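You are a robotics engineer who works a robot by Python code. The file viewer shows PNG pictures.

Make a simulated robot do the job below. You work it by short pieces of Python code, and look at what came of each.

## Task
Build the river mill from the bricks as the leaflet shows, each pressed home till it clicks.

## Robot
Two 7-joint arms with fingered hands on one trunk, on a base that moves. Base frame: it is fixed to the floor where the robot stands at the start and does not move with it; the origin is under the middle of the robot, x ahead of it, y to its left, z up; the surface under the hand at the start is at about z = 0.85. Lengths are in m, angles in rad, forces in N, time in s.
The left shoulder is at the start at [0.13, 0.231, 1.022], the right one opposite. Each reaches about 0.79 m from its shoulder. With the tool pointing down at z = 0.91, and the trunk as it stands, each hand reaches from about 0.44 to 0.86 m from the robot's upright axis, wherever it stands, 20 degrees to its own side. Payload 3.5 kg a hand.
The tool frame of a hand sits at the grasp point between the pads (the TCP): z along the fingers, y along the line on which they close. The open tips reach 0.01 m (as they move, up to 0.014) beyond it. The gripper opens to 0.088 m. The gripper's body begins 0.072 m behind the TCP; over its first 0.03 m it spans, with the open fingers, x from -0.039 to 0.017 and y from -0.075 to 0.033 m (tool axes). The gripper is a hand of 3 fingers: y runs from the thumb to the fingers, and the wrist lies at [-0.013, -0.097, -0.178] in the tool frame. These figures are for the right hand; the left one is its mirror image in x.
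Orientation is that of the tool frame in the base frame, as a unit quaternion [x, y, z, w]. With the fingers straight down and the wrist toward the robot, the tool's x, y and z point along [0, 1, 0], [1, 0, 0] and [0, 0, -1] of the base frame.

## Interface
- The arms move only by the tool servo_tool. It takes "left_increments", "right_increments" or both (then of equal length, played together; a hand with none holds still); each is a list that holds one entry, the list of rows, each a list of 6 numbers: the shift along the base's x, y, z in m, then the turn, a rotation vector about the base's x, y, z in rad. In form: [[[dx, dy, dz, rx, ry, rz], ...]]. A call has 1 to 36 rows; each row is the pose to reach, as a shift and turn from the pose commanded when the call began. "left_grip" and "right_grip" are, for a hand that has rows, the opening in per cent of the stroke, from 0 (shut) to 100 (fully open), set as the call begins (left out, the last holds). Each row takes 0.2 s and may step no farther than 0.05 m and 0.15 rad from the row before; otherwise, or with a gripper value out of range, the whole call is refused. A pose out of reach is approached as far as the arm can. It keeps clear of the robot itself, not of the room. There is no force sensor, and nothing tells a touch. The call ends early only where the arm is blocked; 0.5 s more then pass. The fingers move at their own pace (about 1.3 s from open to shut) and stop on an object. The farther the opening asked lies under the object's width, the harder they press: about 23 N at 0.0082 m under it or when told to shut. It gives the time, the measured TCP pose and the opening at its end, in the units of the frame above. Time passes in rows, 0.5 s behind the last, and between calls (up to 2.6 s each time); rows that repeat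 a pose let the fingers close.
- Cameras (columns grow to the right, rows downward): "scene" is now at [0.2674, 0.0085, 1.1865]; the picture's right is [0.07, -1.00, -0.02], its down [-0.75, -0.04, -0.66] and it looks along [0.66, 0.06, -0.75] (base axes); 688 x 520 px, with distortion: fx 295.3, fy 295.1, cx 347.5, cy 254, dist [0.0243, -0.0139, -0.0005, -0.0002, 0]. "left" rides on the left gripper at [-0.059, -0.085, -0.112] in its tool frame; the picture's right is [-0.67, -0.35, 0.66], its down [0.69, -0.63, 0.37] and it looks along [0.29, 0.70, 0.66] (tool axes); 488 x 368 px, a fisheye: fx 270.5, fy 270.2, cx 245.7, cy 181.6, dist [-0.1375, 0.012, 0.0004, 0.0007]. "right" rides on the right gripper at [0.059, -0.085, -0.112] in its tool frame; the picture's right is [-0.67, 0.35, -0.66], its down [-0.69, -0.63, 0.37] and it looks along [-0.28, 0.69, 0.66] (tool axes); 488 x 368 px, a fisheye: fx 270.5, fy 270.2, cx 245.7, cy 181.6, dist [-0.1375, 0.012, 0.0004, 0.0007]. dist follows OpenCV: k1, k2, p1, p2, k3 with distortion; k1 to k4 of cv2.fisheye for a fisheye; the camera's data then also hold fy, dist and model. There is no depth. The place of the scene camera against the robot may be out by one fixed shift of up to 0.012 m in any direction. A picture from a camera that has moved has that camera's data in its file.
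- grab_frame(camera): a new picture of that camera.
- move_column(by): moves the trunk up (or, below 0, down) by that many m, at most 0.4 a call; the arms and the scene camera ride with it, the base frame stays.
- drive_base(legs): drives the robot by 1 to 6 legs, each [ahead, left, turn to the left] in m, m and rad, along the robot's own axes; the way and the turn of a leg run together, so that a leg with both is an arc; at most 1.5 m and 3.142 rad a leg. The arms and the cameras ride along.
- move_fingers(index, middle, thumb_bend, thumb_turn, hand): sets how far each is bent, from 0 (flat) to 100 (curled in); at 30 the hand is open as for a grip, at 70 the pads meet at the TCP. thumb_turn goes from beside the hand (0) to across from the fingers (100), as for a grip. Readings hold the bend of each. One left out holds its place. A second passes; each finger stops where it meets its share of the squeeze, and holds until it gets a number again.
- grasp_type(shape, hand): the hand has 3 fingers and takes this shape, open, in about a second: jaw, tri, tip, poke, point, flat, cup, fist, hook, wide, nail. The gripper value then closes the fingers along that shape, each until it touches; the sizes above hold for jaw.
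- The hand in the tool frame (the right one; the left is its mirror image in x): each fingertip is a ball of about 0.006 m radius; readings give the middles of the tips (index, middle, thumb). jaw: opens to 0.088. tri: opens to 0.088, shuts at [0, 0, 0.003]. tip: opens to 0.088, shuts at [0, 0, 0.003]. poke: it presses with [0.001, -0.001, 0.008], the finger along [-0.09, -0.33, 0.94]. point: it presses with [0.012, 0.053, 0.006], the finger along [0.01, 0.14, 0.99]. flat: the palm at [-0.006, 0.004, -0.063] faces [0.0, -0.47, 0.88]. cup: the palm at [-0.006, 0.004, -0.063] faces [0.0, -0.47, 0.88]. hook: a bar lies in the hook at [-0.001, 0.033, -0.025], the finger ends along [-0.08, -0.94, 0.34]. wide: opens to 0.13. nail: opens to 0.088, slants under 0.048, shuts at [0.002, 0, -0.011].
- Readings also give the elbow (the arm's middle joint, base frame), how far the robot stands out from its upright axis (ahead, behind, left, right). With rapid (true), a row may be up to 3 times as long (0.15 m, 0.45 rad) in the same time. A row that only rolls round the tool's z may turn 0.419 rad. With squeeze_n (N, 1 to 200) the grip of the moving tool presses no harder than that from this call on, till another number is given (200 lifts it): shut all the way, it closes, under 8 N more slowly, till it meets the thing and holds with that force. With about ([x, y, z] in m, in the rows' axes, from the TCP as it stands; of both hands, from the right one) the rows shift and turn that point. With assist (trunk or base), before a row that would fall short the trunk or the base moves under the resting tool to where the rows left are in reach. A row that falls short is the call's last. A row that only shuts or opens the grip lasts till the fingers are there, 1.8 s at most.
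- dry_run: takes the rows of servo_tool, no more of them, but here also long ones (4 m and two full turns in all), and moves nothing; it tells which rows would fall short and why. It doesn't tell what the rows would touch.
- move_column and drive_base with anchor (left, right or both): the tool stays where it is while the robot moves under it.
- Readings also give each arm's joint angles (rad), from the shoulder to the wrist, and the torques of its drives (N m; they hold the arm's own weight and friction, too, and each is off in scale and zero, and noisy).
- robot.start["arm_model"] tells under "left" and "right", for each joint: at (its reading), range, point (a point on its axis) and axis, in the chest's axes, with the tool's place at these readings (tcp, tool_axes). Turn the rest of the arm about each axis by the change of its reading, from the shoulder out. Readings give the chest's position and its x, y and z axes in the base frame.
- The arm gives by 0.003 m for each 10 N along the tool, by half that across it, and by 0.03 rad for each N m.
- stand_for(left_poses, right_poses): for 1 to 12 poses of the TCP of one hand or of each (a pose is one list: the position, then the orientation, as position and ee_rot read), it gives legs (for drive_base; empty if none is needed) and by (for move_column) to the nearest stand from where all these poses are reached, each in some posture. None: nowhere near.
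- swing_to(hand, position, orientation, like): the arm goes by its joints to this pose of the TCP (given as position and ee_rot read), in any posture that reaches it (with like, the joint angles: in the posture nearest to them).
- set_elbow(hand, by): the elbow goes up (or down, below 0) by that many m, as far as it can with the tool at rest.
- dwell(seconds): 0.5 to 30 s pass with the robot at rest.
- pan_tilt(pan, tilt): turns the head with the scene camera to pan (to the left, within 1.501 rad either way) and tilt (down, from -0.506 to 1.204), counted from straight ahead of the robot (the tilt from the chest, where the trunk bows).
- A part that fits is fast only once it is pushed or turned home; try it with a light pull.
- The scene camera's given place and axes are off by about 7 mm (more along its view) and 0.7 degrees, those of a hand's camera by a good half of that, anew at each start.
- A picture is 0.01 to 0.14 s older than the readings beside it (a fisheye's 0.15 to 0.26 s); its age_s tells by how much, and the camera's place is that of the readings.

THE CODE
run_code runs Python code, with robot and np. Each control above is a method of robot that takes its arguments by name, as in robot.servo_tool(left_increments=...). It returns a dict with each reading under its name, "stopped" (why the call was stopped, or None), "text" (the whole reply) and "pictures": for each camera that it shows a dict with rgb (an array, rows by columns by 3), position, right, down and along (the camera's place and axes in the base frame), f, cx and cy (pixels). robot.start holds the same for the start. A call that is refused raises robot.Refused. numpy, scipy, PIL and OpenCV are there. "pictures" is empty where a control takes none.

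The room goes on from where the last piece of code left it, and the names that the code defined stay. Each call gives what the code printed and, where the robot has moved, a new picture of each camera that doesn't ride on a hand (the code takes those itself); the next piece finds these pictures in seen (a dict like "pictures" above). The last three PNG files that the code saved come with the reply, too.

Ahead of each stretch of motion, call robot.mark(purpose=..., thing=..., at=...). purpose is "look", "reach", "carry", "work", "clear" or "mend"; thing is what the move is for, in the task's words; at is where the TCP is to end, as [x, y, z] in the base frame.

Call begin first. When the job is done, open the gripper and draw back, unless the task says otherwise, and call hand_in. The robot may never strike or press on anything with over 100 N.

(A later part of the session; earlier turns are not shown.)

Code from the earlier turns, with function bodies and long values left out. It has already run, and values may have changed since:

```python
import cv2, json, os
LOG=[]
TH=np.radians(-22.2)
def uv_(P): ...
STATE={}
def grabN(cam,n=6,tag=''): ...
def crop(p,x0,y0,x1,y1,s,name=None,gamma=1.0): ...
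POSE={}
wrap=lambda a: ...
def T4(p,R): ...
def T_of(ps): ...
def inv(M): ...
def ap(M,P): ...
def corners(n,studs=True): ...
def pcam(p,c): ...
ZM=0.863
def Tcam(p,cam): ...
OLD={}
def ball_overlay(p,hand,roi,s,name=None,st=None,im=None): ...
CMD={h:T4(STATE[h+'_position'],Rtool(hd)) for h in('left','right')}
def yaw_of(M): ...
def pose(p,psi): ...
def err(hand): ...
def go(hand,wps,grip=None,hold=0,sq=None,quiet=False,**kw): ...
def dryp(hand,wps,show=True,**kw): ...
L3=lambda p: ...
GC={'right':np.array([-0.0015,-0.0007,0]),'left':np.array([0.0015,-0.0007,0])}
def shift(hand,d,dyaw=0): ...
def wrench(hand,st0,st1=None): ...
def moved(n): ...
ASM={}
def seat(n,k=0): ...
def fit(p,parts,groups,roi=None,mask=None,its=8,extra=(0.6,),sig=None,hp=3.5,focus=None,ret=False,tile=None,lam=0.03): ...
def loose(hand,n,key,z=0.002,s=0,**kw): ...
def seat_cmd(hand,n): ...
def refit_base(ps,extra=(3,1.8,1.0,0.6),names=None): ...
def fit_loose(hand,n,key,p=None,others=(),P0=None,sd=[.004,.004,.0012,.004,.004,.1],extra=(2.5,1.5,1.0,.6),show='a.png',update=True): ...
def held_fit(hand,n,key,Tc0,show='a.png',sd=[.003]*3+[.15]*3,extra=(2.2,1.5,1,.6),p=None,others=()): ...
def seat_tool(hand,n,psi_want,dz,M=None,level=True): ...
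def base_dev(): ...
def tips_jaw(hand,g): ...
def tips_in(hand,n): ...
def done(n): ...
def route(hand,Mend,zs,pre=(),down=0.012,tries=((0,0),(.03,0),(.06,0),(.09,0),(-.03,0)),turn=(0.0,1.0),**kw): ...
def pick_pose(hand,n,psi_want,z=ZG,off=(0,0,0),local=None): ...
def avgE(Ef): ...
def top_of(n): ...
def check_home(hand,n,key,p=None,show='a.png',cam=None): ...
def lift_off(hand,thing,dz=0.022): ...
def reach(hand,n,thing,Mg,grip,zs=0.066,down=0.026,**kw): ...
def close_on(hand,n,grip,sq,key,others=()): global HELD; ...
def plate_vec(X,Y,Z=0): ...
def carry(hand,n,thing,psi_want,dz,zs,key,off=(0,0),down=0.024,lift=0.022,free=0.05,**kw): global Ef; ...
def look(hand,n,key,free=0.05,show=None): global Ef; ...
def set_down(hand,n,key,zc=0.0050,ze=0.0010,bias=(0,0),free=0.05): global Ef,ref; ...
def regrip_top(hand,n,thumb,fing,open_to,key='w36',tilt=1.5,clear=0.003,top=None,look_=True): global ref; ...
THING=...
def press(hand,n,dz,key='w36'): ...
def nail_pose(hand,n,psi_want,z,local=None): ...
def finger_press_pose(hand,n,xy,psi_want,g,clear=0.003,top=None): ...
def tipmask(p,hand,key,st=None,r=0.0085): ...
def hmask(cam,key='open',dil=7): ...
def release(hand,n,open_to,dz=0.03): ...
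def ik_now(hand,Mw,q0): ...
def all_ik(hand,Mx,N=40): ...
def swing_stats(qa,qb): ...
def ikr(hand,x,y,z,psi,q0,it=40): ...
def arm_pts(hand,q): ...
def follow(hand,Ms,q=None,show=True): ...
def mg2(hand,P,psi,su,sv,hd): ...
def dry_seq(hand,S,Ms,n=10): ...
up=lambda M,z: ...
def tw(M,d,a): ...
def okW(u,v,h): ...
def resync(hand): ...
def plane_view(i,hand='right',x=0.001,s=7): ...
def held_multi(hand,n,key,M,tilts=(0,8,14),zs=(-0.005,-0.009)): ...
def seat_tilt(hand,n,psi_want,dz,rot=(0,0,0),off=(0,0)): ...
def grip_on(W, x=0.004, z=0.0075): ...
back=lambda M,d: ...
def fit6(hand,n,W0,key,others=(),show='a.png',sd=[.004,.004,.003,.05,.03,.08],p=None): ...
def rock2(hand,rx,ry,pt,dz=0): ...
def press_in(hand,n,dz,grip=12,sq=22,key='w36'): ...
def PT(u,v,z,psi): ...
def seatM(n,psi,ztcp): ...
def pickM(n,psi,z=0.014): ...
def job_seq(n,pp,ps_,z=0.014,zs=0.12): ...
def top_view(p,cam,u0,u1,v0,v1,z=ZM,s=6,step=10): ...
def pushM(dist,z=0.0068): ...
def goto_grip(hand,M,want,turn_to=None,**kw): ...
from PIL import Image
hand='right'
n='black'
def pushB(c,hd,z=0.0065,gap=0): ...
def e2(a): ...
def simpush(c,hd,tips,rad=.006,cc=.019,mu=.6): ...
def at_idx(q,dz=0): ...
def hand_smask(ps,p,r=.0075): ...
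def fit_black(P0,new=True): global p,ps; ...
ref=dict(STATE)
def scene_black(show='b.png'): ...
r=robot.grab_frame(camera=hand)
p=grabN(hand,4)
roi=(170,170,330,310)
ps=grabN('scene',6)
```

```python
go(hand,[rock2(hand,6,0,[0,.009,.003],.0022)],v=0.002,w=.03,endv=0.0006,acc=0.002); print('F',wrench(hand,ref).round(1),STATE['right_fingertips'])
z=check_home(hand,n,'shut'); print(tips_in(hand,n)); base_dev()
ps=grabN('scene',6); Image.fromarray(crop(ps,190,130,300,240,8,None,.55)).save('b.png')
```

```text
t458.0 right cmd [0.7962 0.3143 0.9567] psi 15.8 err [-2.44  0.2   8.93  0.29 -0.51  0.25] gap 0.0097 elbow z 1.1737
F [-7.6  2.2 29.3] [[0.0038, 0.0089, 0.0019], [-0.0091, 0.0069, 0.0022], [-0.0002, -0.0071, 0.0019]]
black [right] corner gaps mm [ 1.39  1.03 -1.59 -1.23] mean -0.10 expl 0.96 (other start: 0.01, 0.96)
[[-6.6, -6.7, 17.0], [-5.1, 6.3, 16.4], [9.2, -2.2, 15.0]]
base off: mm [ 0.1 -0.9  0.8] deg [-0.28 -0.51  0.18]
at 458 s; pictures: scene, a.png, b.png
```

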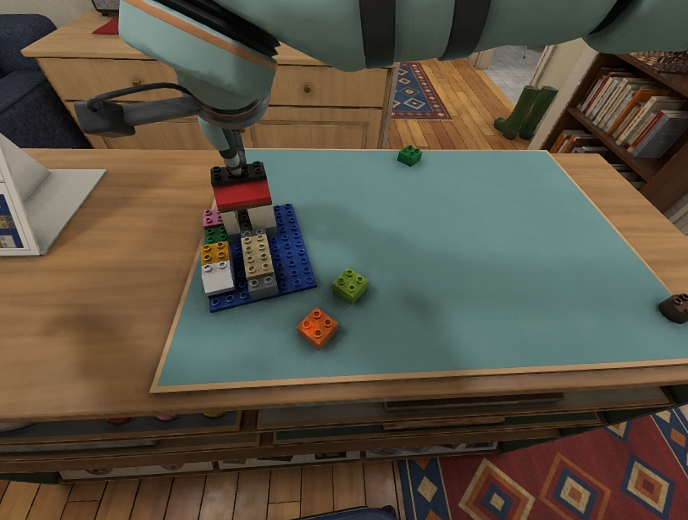

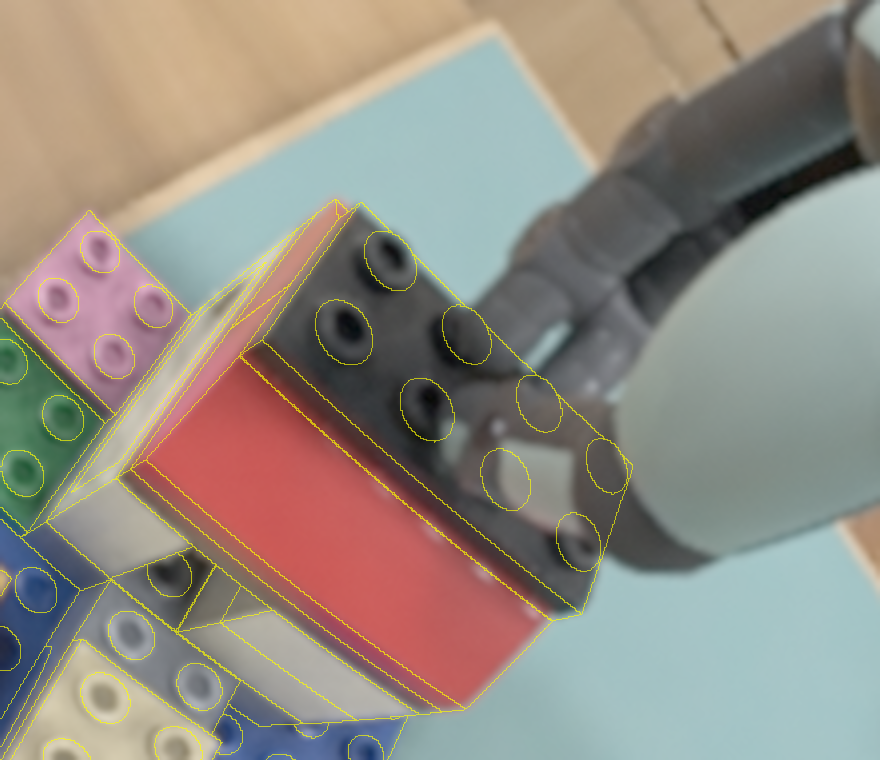

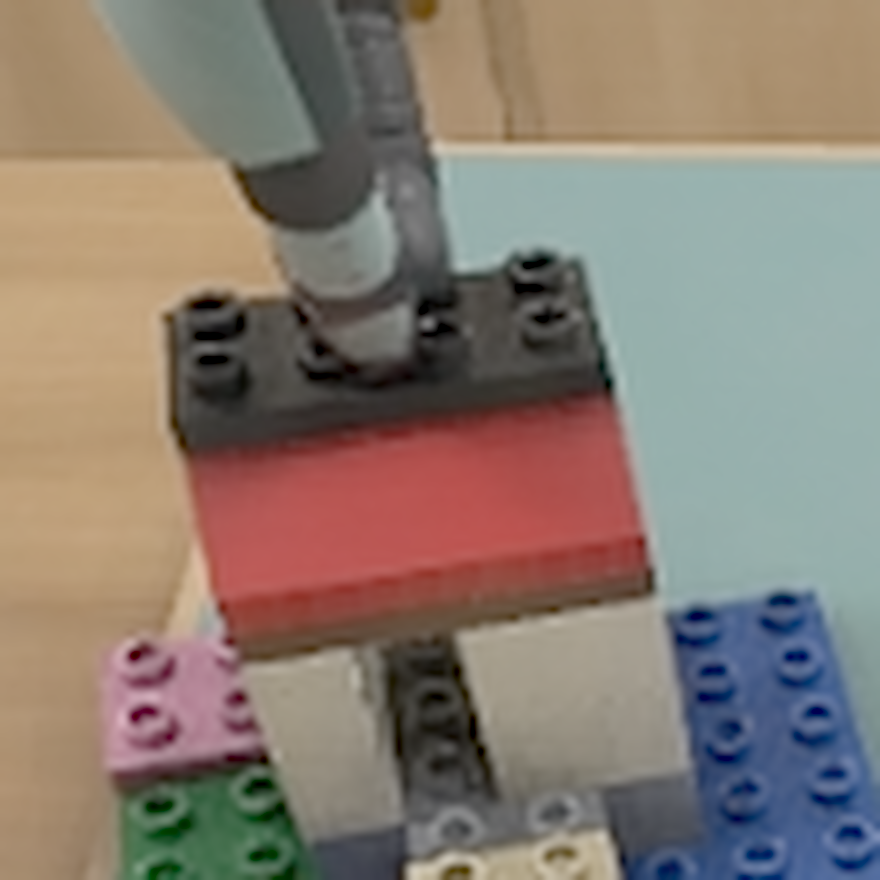

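```python
print(corners(n)[:4], ap(seat(n),corners(n)[:4]))
loose(hand,n,'shut',z=0.001,N=6,free=0.1,extra=(1.5,1,.6)); Ef=scene_black()
def side_by_side(idx,name,s=12):
    ims=[]
    for i in idx:
        q=LOG[i]['p']; Ti=inv(Tcam(q,'scene')); Tb=Ti@T_of(POSE['base']); parts=[('base',Tb)]+[(m,Tb@A) for m,A in ASM.items()]
        mk=np.ones(q['rgb'].shape[:2],bool); c=pcam(q,(Tb@seat(n))[:3,3])[0].astype(int); mk[:c[1]+12]=False
        f=fit(q,parts,[dict(idx=list(range(len(parts))),T=Tb,sd=[.003,.003,.0015,.002,.002,.02])],extra=(1.8,1,.6),mask=mk); B=f['parts'][0][1]
        # rectify the plane of the plate's near face
        yy,zz=np.meshgrid(np.arange(-.036,.036,.001/s),np.arange(.016,-.012,-.001/s)); P=np.c_[np.full(yy.size,.0159),yy.ravel(),zz.ravel()]+seat(n)[:3,3]
        uv=pcam(q,ap(B,P)).reshape(yy.shape+(2,)).astype(np.float32); im=cv2.remap(q['avg'],uv[...,0],uv[...,1],cv2.INTER_CUBIC); im=(255*(np.clip(im,0,255)/255)**.5).astype(np.uint8)
        for z in (0,.0064): y=int((.016-z)*1e3*s); im[y,::3]=[255,255,0]
        ims.append(im)
    Image.fromarray(np.vstack(ims)).save(name)
sc_idx=[i for i,l in enumerate(LOG) if l['cam']=='scene' and 'avg' in l['p'] and l['r']['t']>453]; print([(i,LOG[i]['r']['t']) for i in sc_idx])
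side_by_side([sc_idx[0],sc_idx[1],sc_idx[-1]],'c.png')
```

```text
[[-0.032 -0.016  0.   ]
 [ 0.032 -0.016  0.   ]
 [ 0.032  0.016  0.   ]
 [-0.032  0.016  0.   ]] [[-0.032  -0.032   0.0896]
 [-0.032   0.032   0.0896]
 [-0.064   0.032   0.0896]
 [-0.064  -0.032   0.0896]]
black vs seat dXYZ [-0.56  0.28 -0.49] rot [ 0.37 -4.36 -0.45] expl 0.96 sd mm [[0.04, 0.03, 0.05], [0.09, 0.15, 0.14]] | base shift [-0.1  0.1  0.  -0.1 -0.1 -0. ]
   scene dXYZ [-2.91  0.03 -1.04] rot [-0.01 -3.99 -0.02] expl 0.95 chi 6.6 => fused [-0.14  0.04  0.28] +- [0.38 0.19 0.39]
[(318, 454.1), (322, 456.6), (324, 458.0), (326, 458.0)]
at 458 s; pictures: a.png, b.png, c.png
```

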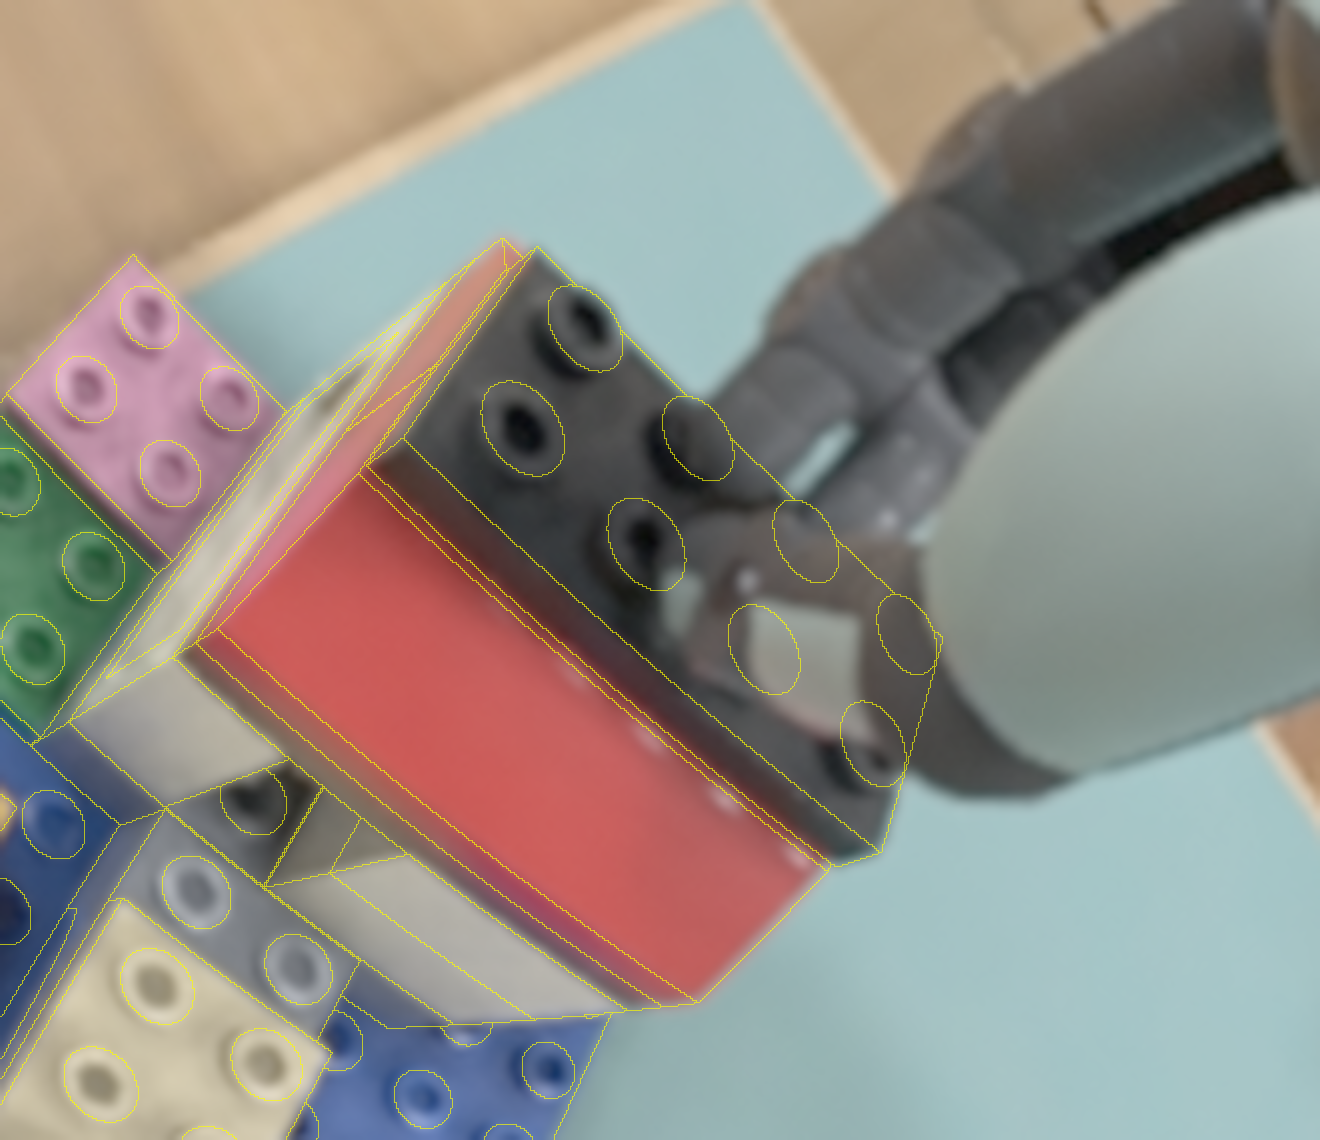

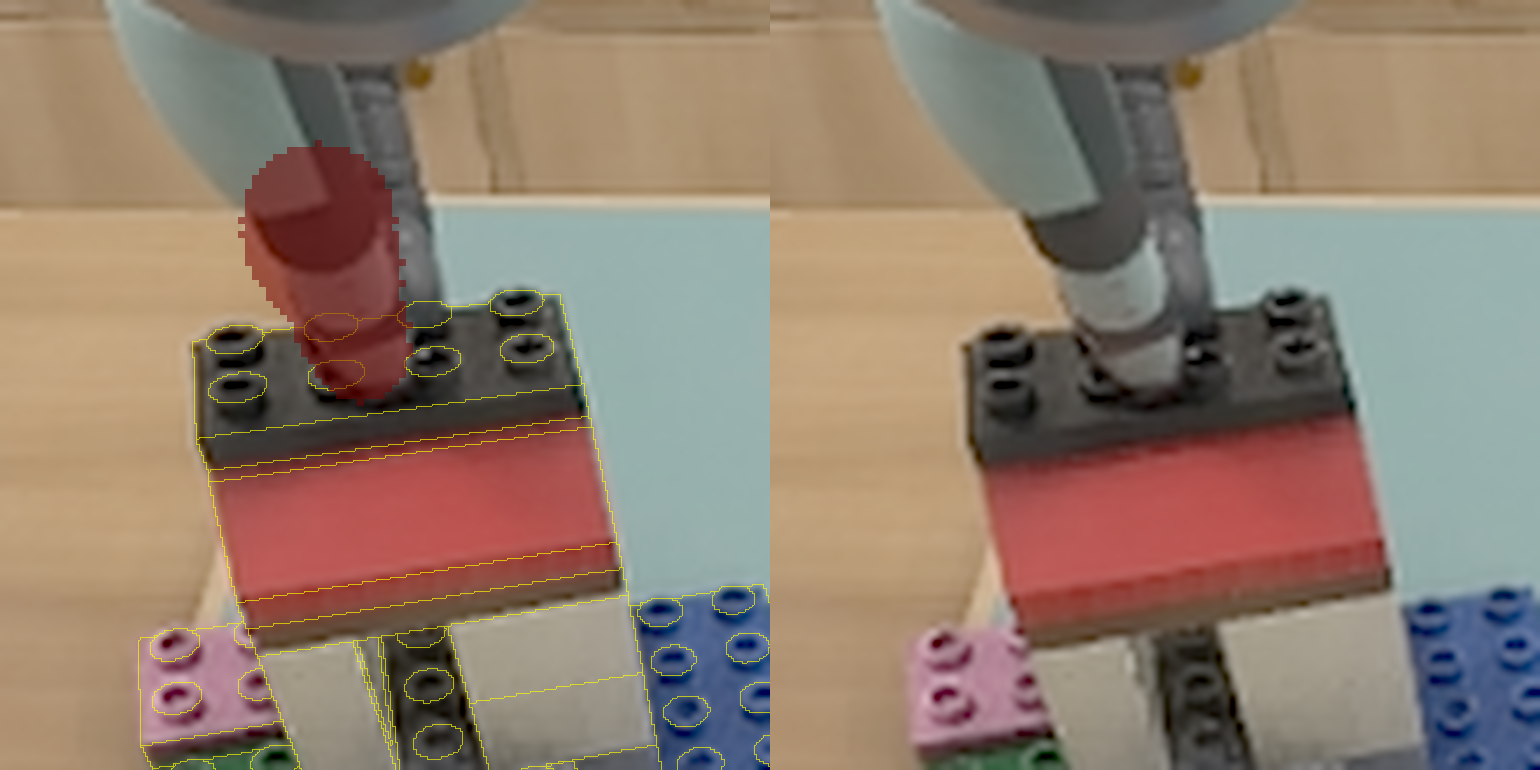

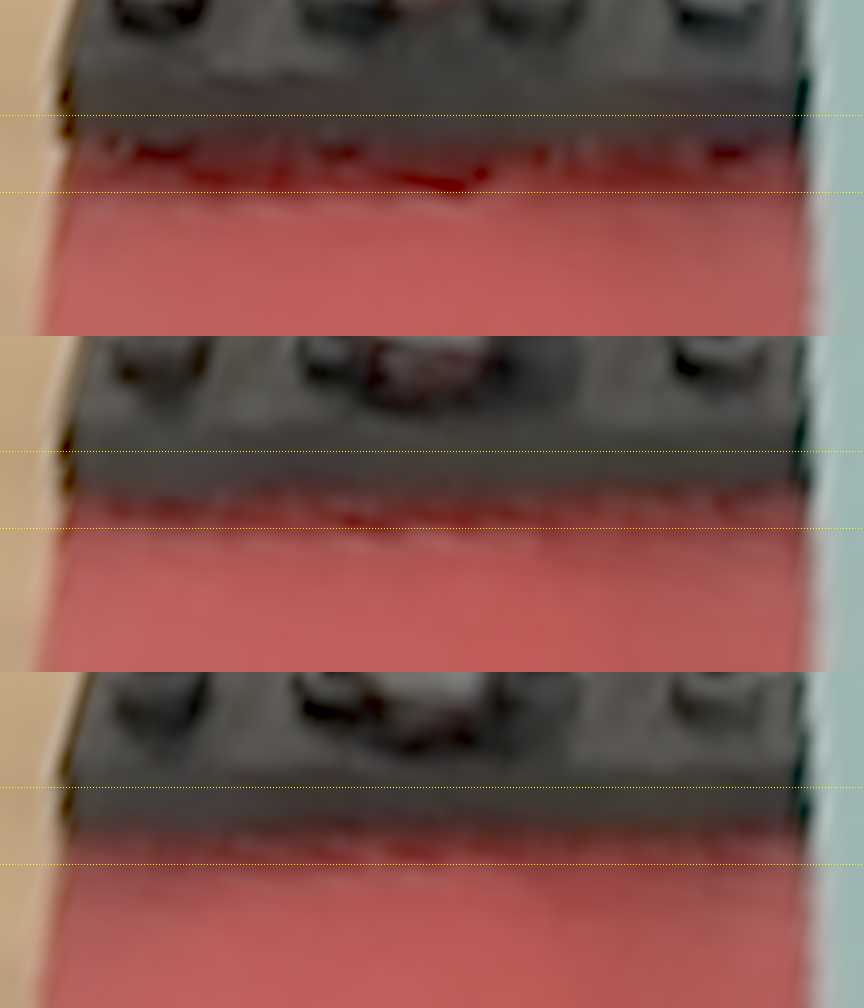

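```python
go(hand,[shift(hand,plate_vec(.0026,0,0)),shift(hand,plate_vec(.0030,0,-.0024))],v=0.0015,endv=0.0006,acc=0.0015,blend=.0005); print('F',wrench(hand,ref).round(1),STATE['right_fingertips'])
z=check_home(hand,n,'shut'); print(tips_in(hand,n)); base_dev()
ps=grabN('scene',6); side_by_side([sc_idx[0],sc_idx[-1],len(LOG)-1],'c.png')
```

```text
t459.0 right cmd [0.7933 0.3147 0.9543] psi 15.8 err [-1.07 -0.03 10.93  0.52 -0.93  0.1 ] gap 0.0101 elbow z 1.1709
F [-1.3  0.1 33.7] [[0.0051, 0.0095, 0.0019], [-0.0091, 0.0069, 0.0022], [0.0001, -0.0055, 0.0005]]
black [right] corner gaps mm [ 0.72  0.49 -1.43 -1.2 ] mean -0.36 expl 0.96 (other start: -0.40, 0.96)
[[-6.4, -7.5, 16.6], [-4.3, 6.7, 15.9], [8.5, -2.1, 16.0]]
base off: mm [ 0.4 -0.2  1.2] deg [-0.24 -0.34  0.29]
at 459 s; pictures: scene, a.png, c.png
```

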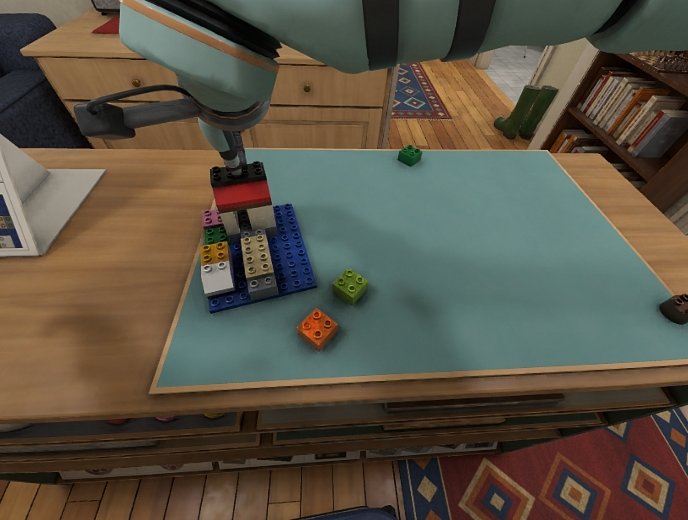

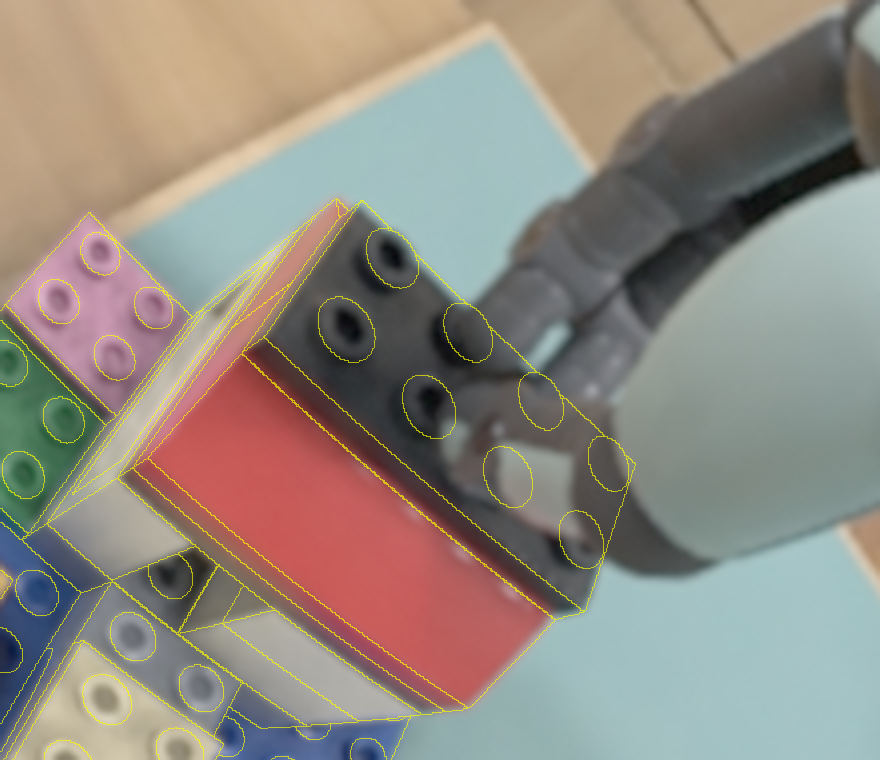

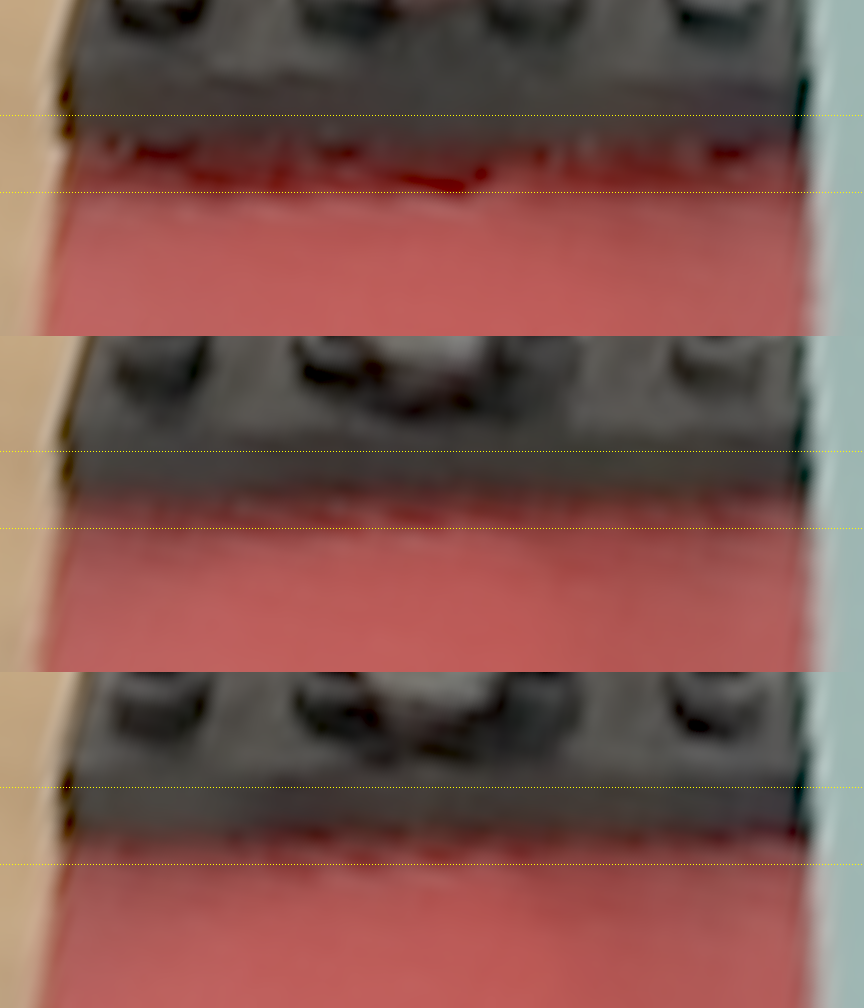

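```python
Sc=seat_cmd(hand,n); print(Sc[:3,3]); 
Mp=finger_press_pose(hand,n,[.0082,0],14,8,clear=.002); Mp[:2,3]+=err(hand)[:2]*1e-3*0
Mu=pose(np.r_[CMD[hand][:2,3]-plate_vec(.002,0)[:2],Mp[2,3]],yaw_of(Mp))
print((Mp[:3,3]-CMD[hand][:3,3])*1e3)
go(hand,[Mu,Mp],v=.006,w=.04,acc=.005,endv=.001,blend=.0015); ref=dict(STATE)
z=check_home(hand,n,'shut'); print(tips_in(hand,n)); base_dev()
```

```text
[0.7957 0.3121 0.937 ]
[-15.0538   1.7472  18.2572]
t461.2 right cmd [0.7782 0.3165 0.9725] psi 14.1 err [-1.51 -1.97 -0.03  0.41  0.05  0.24] gap 0.0057 elbow z 1.1819
black [right] corner gaps mm [ 0.79  1.01 -1.06 -1.28] mean -0.13 expl 0.98 (other start: -0.00, 0.98)
[[12.7, -5.7, 21.0], [11.5, 8.1, 20.4], [32.0, -0.9, 20.7]]
base off: mm [-1.8  0.8  0.8] deg [-0.3  -0.54  0.11]
at 461 s; pictures: scene, a.png
```

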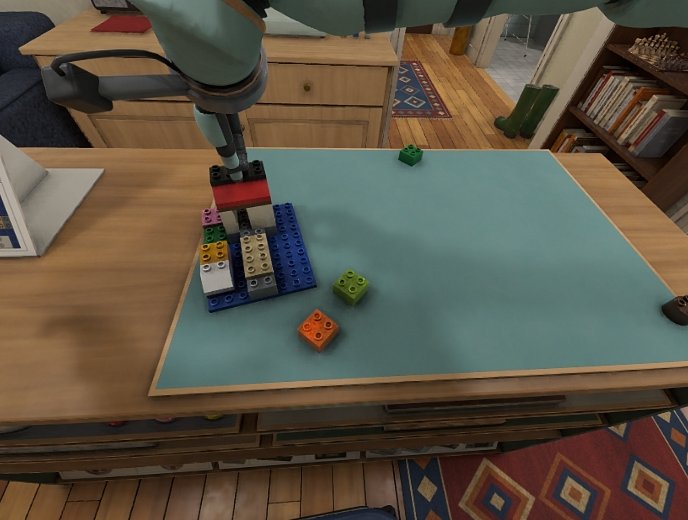

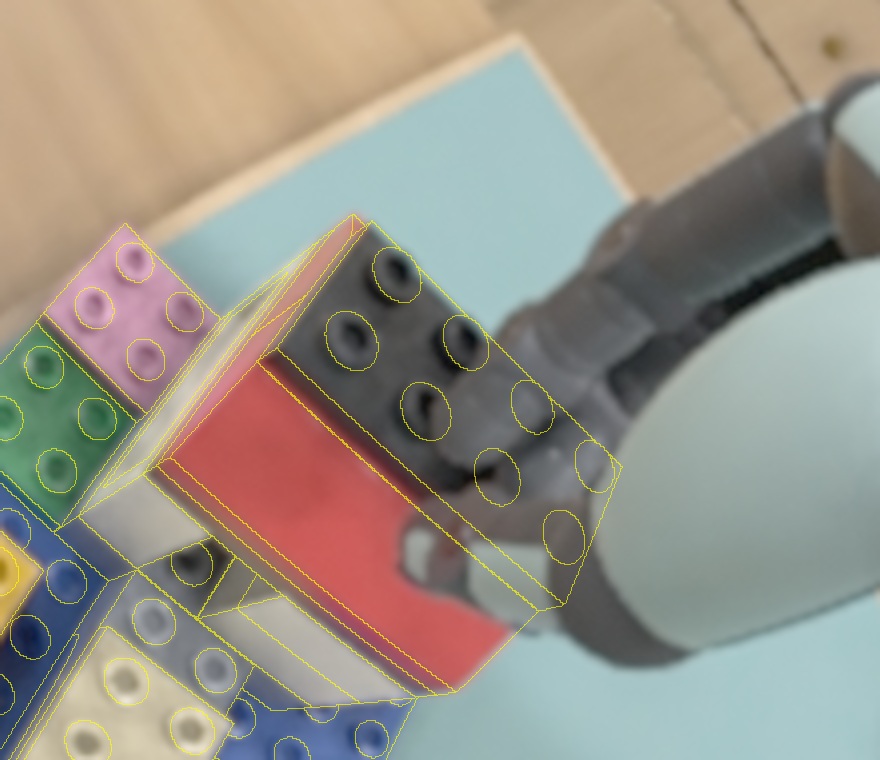

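```python
go(hand,[shift(hand,plate_vec(-.0042,-.0012,-.0015)),shift(hand,plate_vec(-.0042,-.0012,-.0128))],v=0.0033,endv=0.0006,acc=0.003,blend=.0008); print('F',wrench(hand,ref).round(1),STATE['right_fingertips'])
z=check_home(hand,n,'shut'); print(tips_in(hand,n)); base_dev()
ps=grabN('scene',6); side_by_side([sc_idx[0],sc_idx[-1],len(LOG)-1],'c.png')
```

```text
t462.9 right cmd [0.7825 0.3171 0.9597] psi 14.1 err [-1.04 -2.06  7.87  0.28 -0.67  0.24] gap 0.007 elbow z 1.1773
F [ 1.  -0.4 20.9] [[0.0049, 0.0081, 0.0028], [-0.0091, 0.0082, 0.0026], [0.0003, -0.0104, 0.0033]]
black [right] corner gaps mm [-0.75 -0.02 -0.32 -1.05] mean -0.53 expl 0.98 (other start: -0.31, 0.98)
[[8.3, -7.4, 15.9], [8.1, 6.6, 16.1], [26.7, -2.7, 15.1]]
base off: mm [-1.7  0.2  0.5] deg [-0.28 -0.43  0.14]
at 463 s; pictures: scene, a.png, c.png
```

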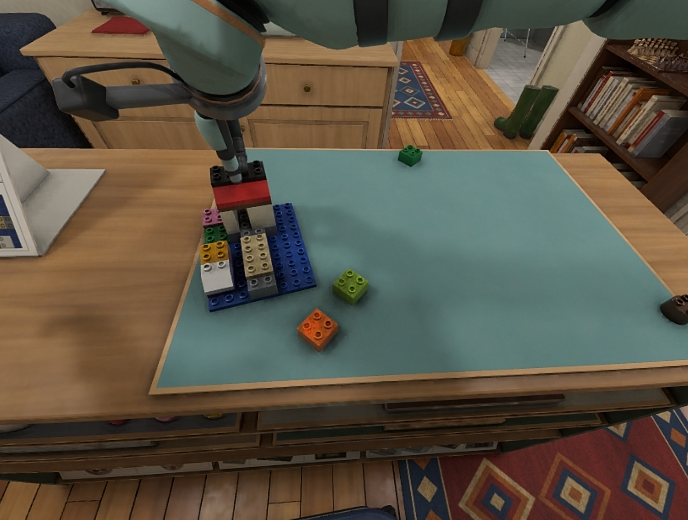

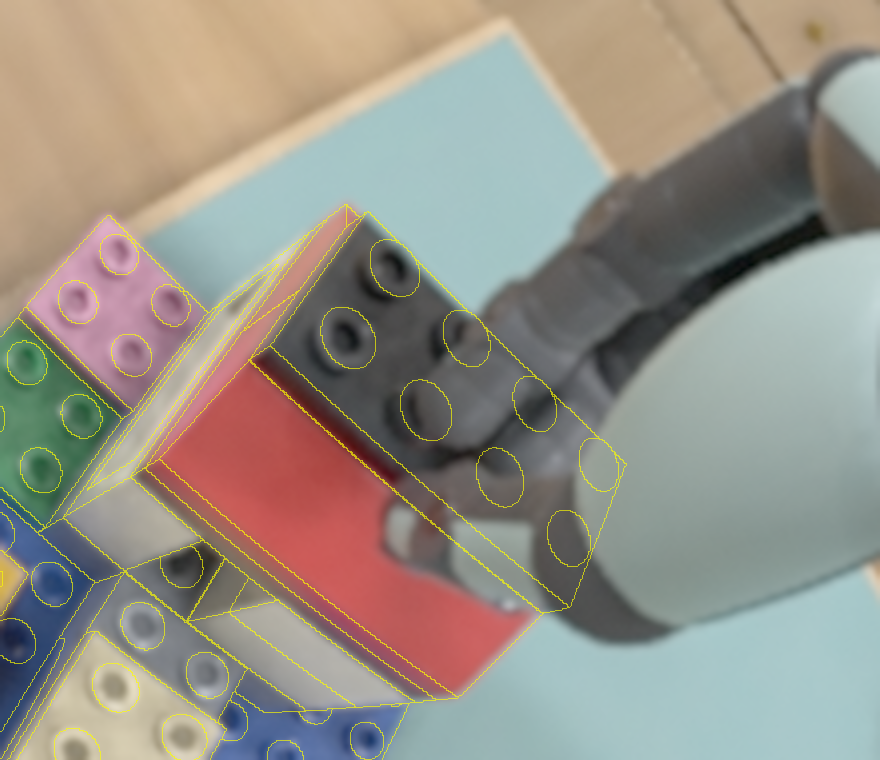

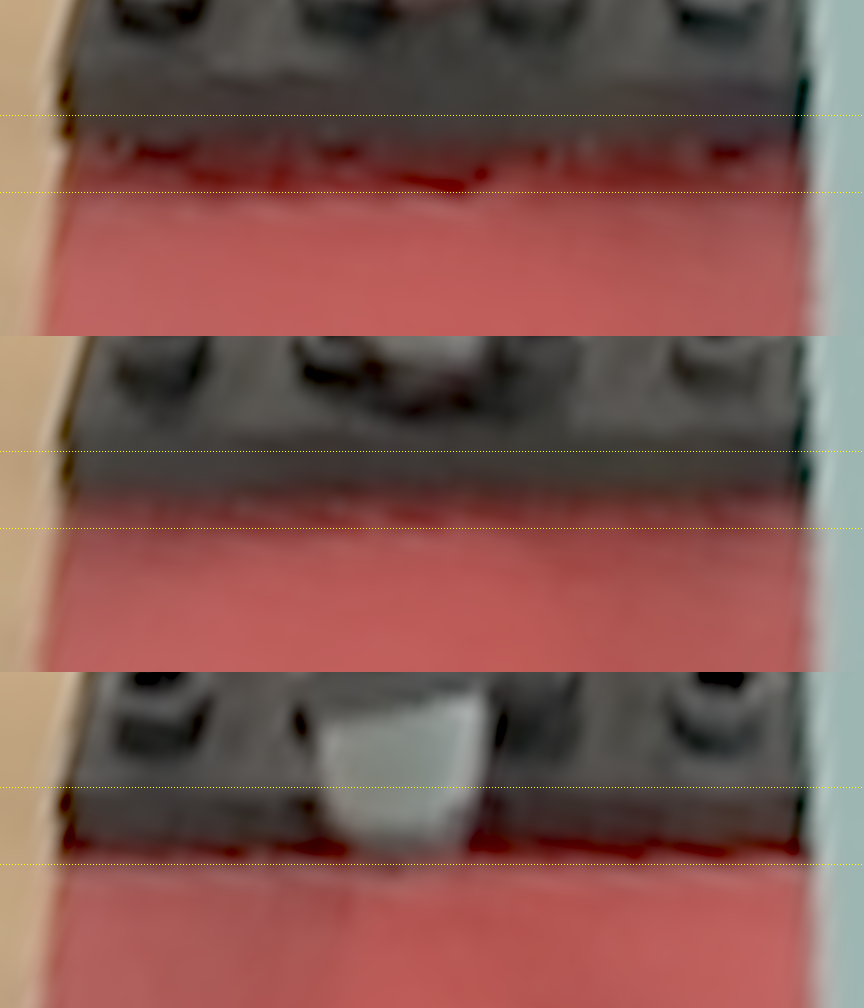

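```python
robot.mark(purpose='clear',thing=THING[n],at=L3(CMD[hand][:3,3]+[0,0,.02]))
go(hand,[pose(CMD[hand][:3,3]+[0,0,.024]+plate_vec(.006,0),yaw_of(CMD[hand]))],v=0.015,acc=0.012,endv=0.012)
z=check_home(hand,n,'shut'); base_dev(); ps=grabN('scene',6); side_by_side([sc_idx[0],len(LOG)-1],'c.png')
for psi in (48,-42):
    Mg=pick_pose(hand,'orange',psi,z=.018); print(psi,dryp(hand,[up(Mg,.09),Mg,up(Mg,.1),seatM('orange',14,.04),seatM('orange',14,.004)],show=False)[:160])
```

```text
t464.0 right cmd [0.7766 0.3179 0.9837] psi 14.1 err [-1.4  -1.02 -1.23  0.17  0.15  0.15] gap 0.007 elbow z 1.1837
black [right] corner gaps mm [-0.72 -0.19 -0.52 -1.04] mean -0.62 expl 0.98 (other start: -0.53, 0.97)
base off: mm [-2.8 -0.9  2.1] deg [-0.49 -0.5   0.13]
48 every row is in reach
-42 every row is in reach
at 464 s; pictures: scene, a.png, c.png
```

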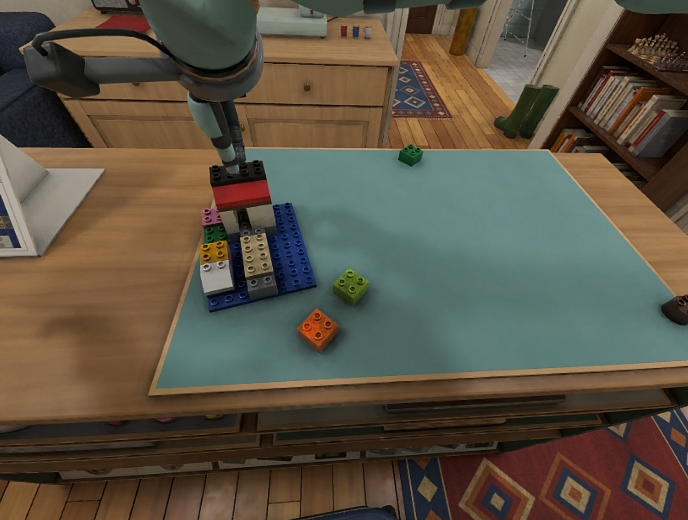

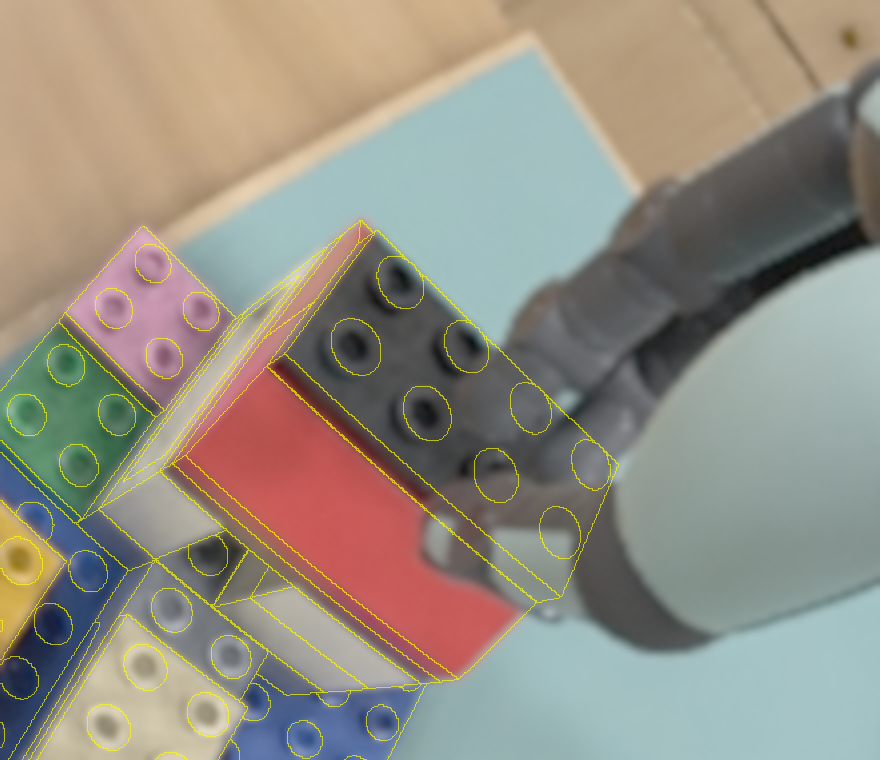

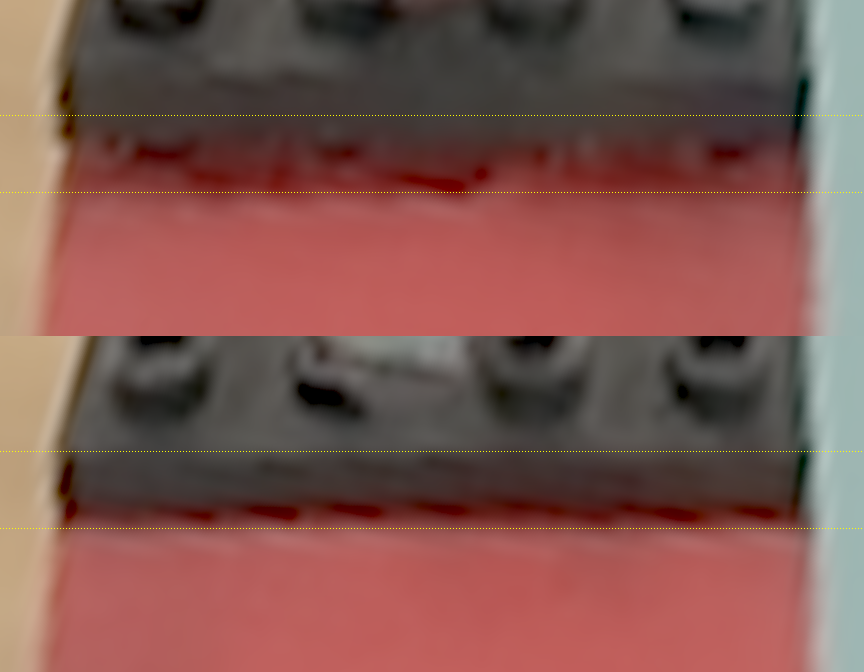

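```python
Pn,f=refit_base(ps); POSE['base']=Pn.copy(); POSE.setdefault('black',OLD.get('black')); done('black')
n='orange'; Tw=Tcam(ps,'scene'); Ti=inv(Tw)
for m in ['orange','lime','green22','round']:
    parts=[(m,Ti@T_of(POSE[m]))]
    f=fit(ps,parts,[dict(idx=[0],T=parts[0][1],sd=[.004,.004,.0002,.001,.001,.1])],extra=(2.5,1.5,1,.6)); W=Tw@f['parts'][0][1]
    print(m,uv_(W[:3,3])[0],np.degrees(np.arctan2(W[1,0],W[0,0])-TH).round(1),round(f['expl'],2))
    if m=='orange': POSE[m]=np.array([W[0,3],W[1,3],ZM,np.arctan2(W[1,0],W[0,0])])
Mg=pick_pose(hand,n,48,z=.018); print(uv_(CMD[hand][:3,3]),uv_(Mg[:3,3]))
a=uv_(CMD[hand][:3,3])[0]; b=uv_(Mg[:3,3])[0]
wp=[PT(a[0]-.03,a[1]-.022,.128,19),PT(.50,.525,.095,36),up(Mg,.042),up(Mg,.02),Mg]
kw=dict(endv=.001,blend=.007)
if 'every' in dryp(hand,wp,**kw):
    robot.mark(purpose='reach',thing=THING[n],at=L3(Mg[:3,3])); go(hand,wp,grip=54,sq=200,**kw); M,Wc=fit_loose(hand,n,'w36'); print(GC)
```

```text
base moved [-2.29  0.11 -0.06  0.01 -0.03  0.07] expl 0.96
done: ['greenP', 'brownP', 'greyA', 'greyB', 'pink', 'yellow', 'white', 'arch', 'tan', 'creamB', 'creamA', 'window', 'brown44', 'redF', 'redN', 'black']
orange [0.4492 0.4953 0.8588] -42.3 0.91
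lime [0.5047 0.4548 0.8588] -41.8 0.9
green22 [0.7939 0.3195 0.8588] -46.4 0.93
round [0.4552 0.045  0.8587] -68.9 0.94
[[0.5989 0.5878 0.9837]] [[0.4486 0.4968 0.8768]]
10 rows: every row is in reach
t466.5 right cmd [0.6031 0.2905 0.8768] psi 47.7 err [-0.87 -1.4  -1.53 -0.01  0.41  0.08] gap 0.0457 elbow z 1.1349
orange in tool [-0.9  1.2 17. ] table [0.4496 0.4956 0.859 ] yaw -42.3 cmd frame [0.4501 0.4971 0.8598] expl 0.93 moved [ 0.1  0.5  0.2 -0.2 -0.  -0. ]
{'right': array([-0.0015, -0.0007,  0.    ]), 'left': array([ 0.0015, -0.0007,  0.    ])}
at 466 s; pictures: scene, a.png
```

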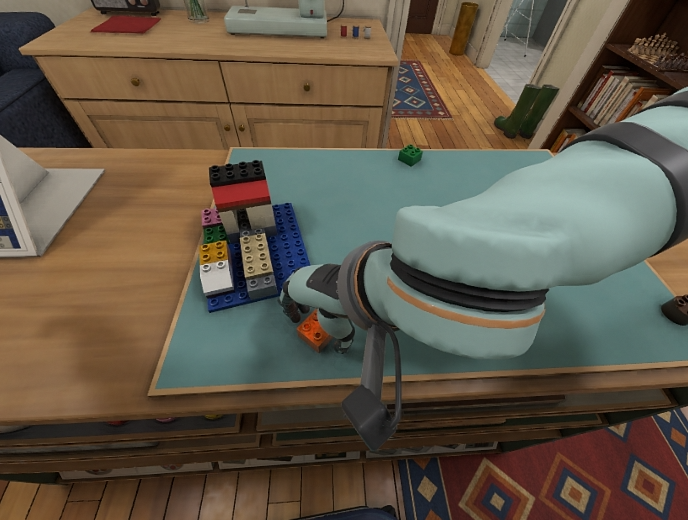

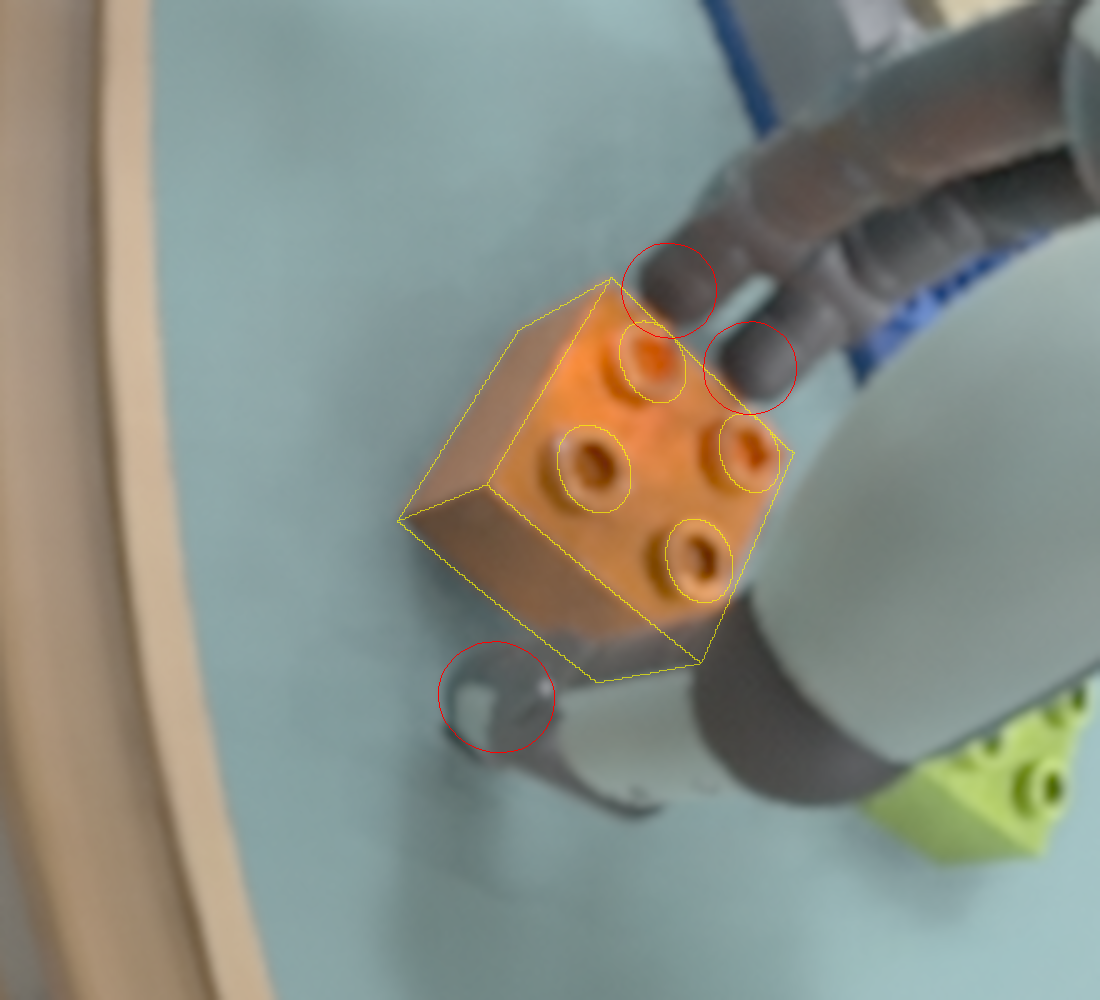

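```python
Mg=CMD[hand]@T4([M[0,3]+.0015,M[1,3]+.0007,0],np.eye(3)); M0=inv(Mg)@CMD[hand]@M
go(hand,[Mg],grip=19,sq=10,hold=2,endv=.001,acc=.002)
HELD=held_fit(hand,n,'w36',M0,sd=[.003]*3+[.08]*3,extra=(1.8,1,.6)); moved(n)
```

```text
t467.6 right cmd [0.6045 0.2918 0.8768] psi 47.7 err [-1.62 -1.84  0.27 -0.01  0.41  0.08] gap 0.0275 elbow z 1.1378
orange in tool mm [-1.68 -0.43 16.87] up axis deg [ 1. -0.] x axis -177.9 expl 0.92 tips in part [[-7.8, 19.3, 14.6], [7.6, 20.0, 14.3], [-0.8, -19.3, 14.6]]
at 468 s; pictures: scene, a.png
```

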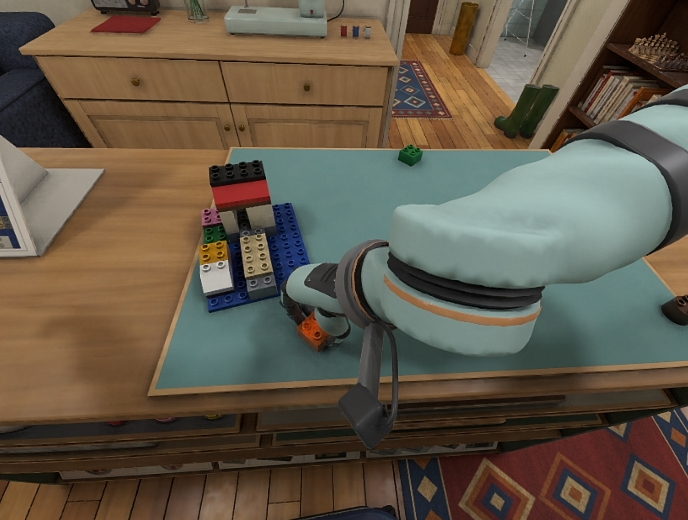

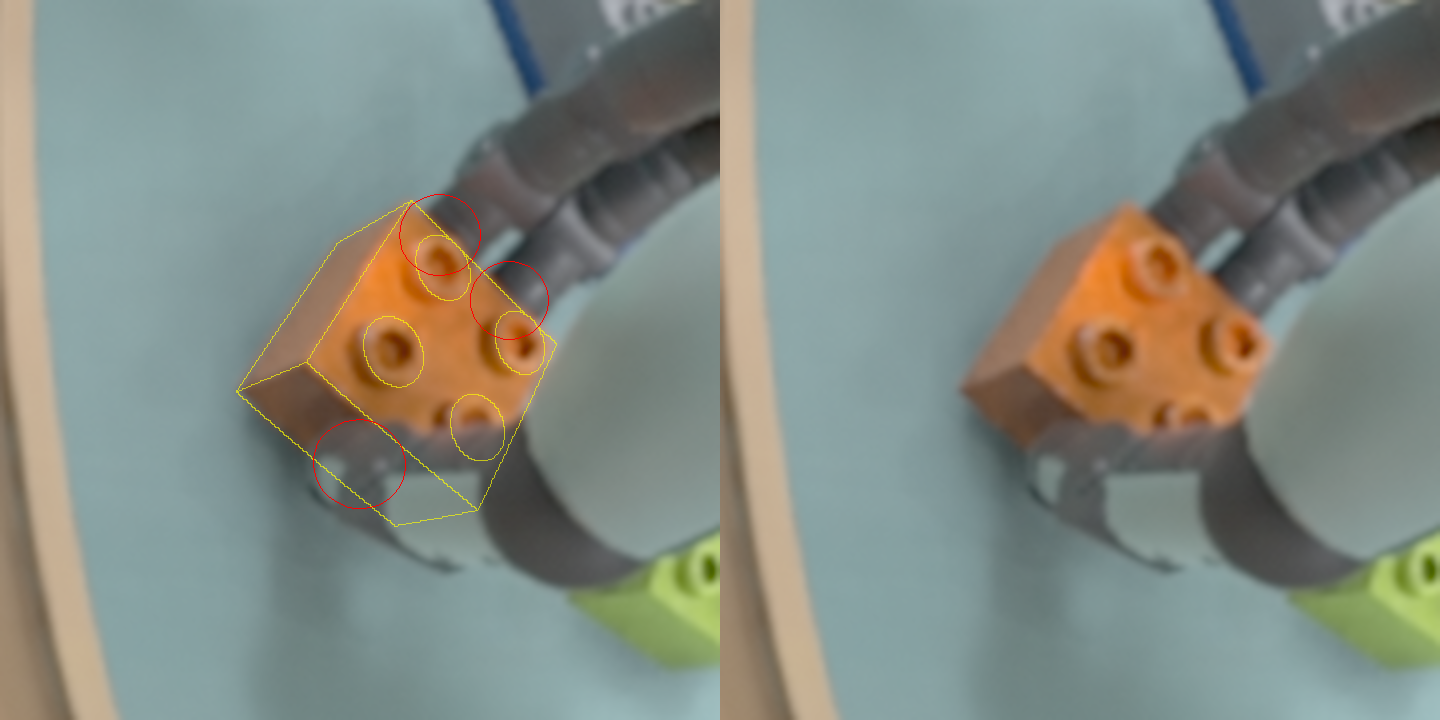

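```python
Mh=seat_tool(hand,n,14,0.0085); b=uv_(Mh[:3,3])[0]; print(b,np.degrees(wrap(yaw_of(Mh)-TH)))
robot.mark(purpose='carry',thing=THING[n],at=L3(seat_tool(hand,n,14,0)[:3,3]))
wp=[shift(hand,[0,0,.025]),PT(.485,.512,.10,38),PT(.56,.546,.137,22),T4(np.r_[Mh[:2,3],ZM+.139],Mh[:3,:3]),Mh]; kw=dict(endv=0.0006,blend=0.007)
if 'every' in dryp(hand,wp,**kw):
    go(hand,wp,**kw); look(hand,n,'w36',show='b.png'); print(tips_in(hand,n)); base_dev()
```

```text
[0.6247 0.5757 0.9802] 16.094435526248493
11 rows: every row is in reach
t470.0 right cmd [0.796  0.297  0.9802] psi 16.1 err [-1.75 -0.77  0.41  0.26  0.39 -0.06] gap 0.0275 elbow z 1.1729
orange vs seat dXYZ [ 1.49  0.48 10.87] rot [-0.62 -1.03  0.08] expl 0.95 sd mm [[0.05, 0.03, 0.07], [0.08, 0.18, 0.21]] | base shift [ 0.2 -0.3 -1.8 -0.2  0.1  0.2]
   in tool [-0.91 -0.97 16.72] tilt [-0.6  0.6]
   scene dXYZ [-1.31  0.23  7.93] rot [-1.31 -0.28  1.44] expl 0.94 chi 6.1 => fused [ 1.1   0.67 10.05] +- [0.36 0.2  0.44]
[[-18.5, -6.7, 25.0], [-19.2, 8.7, 25.0], [20.1, 0.1, 25.4]]
base off: mm [ 0.1 -0.5 -1.8] deg [-0.18  0.09  0.17]
at 470 s; pictures: scene, a.png, b.png
```

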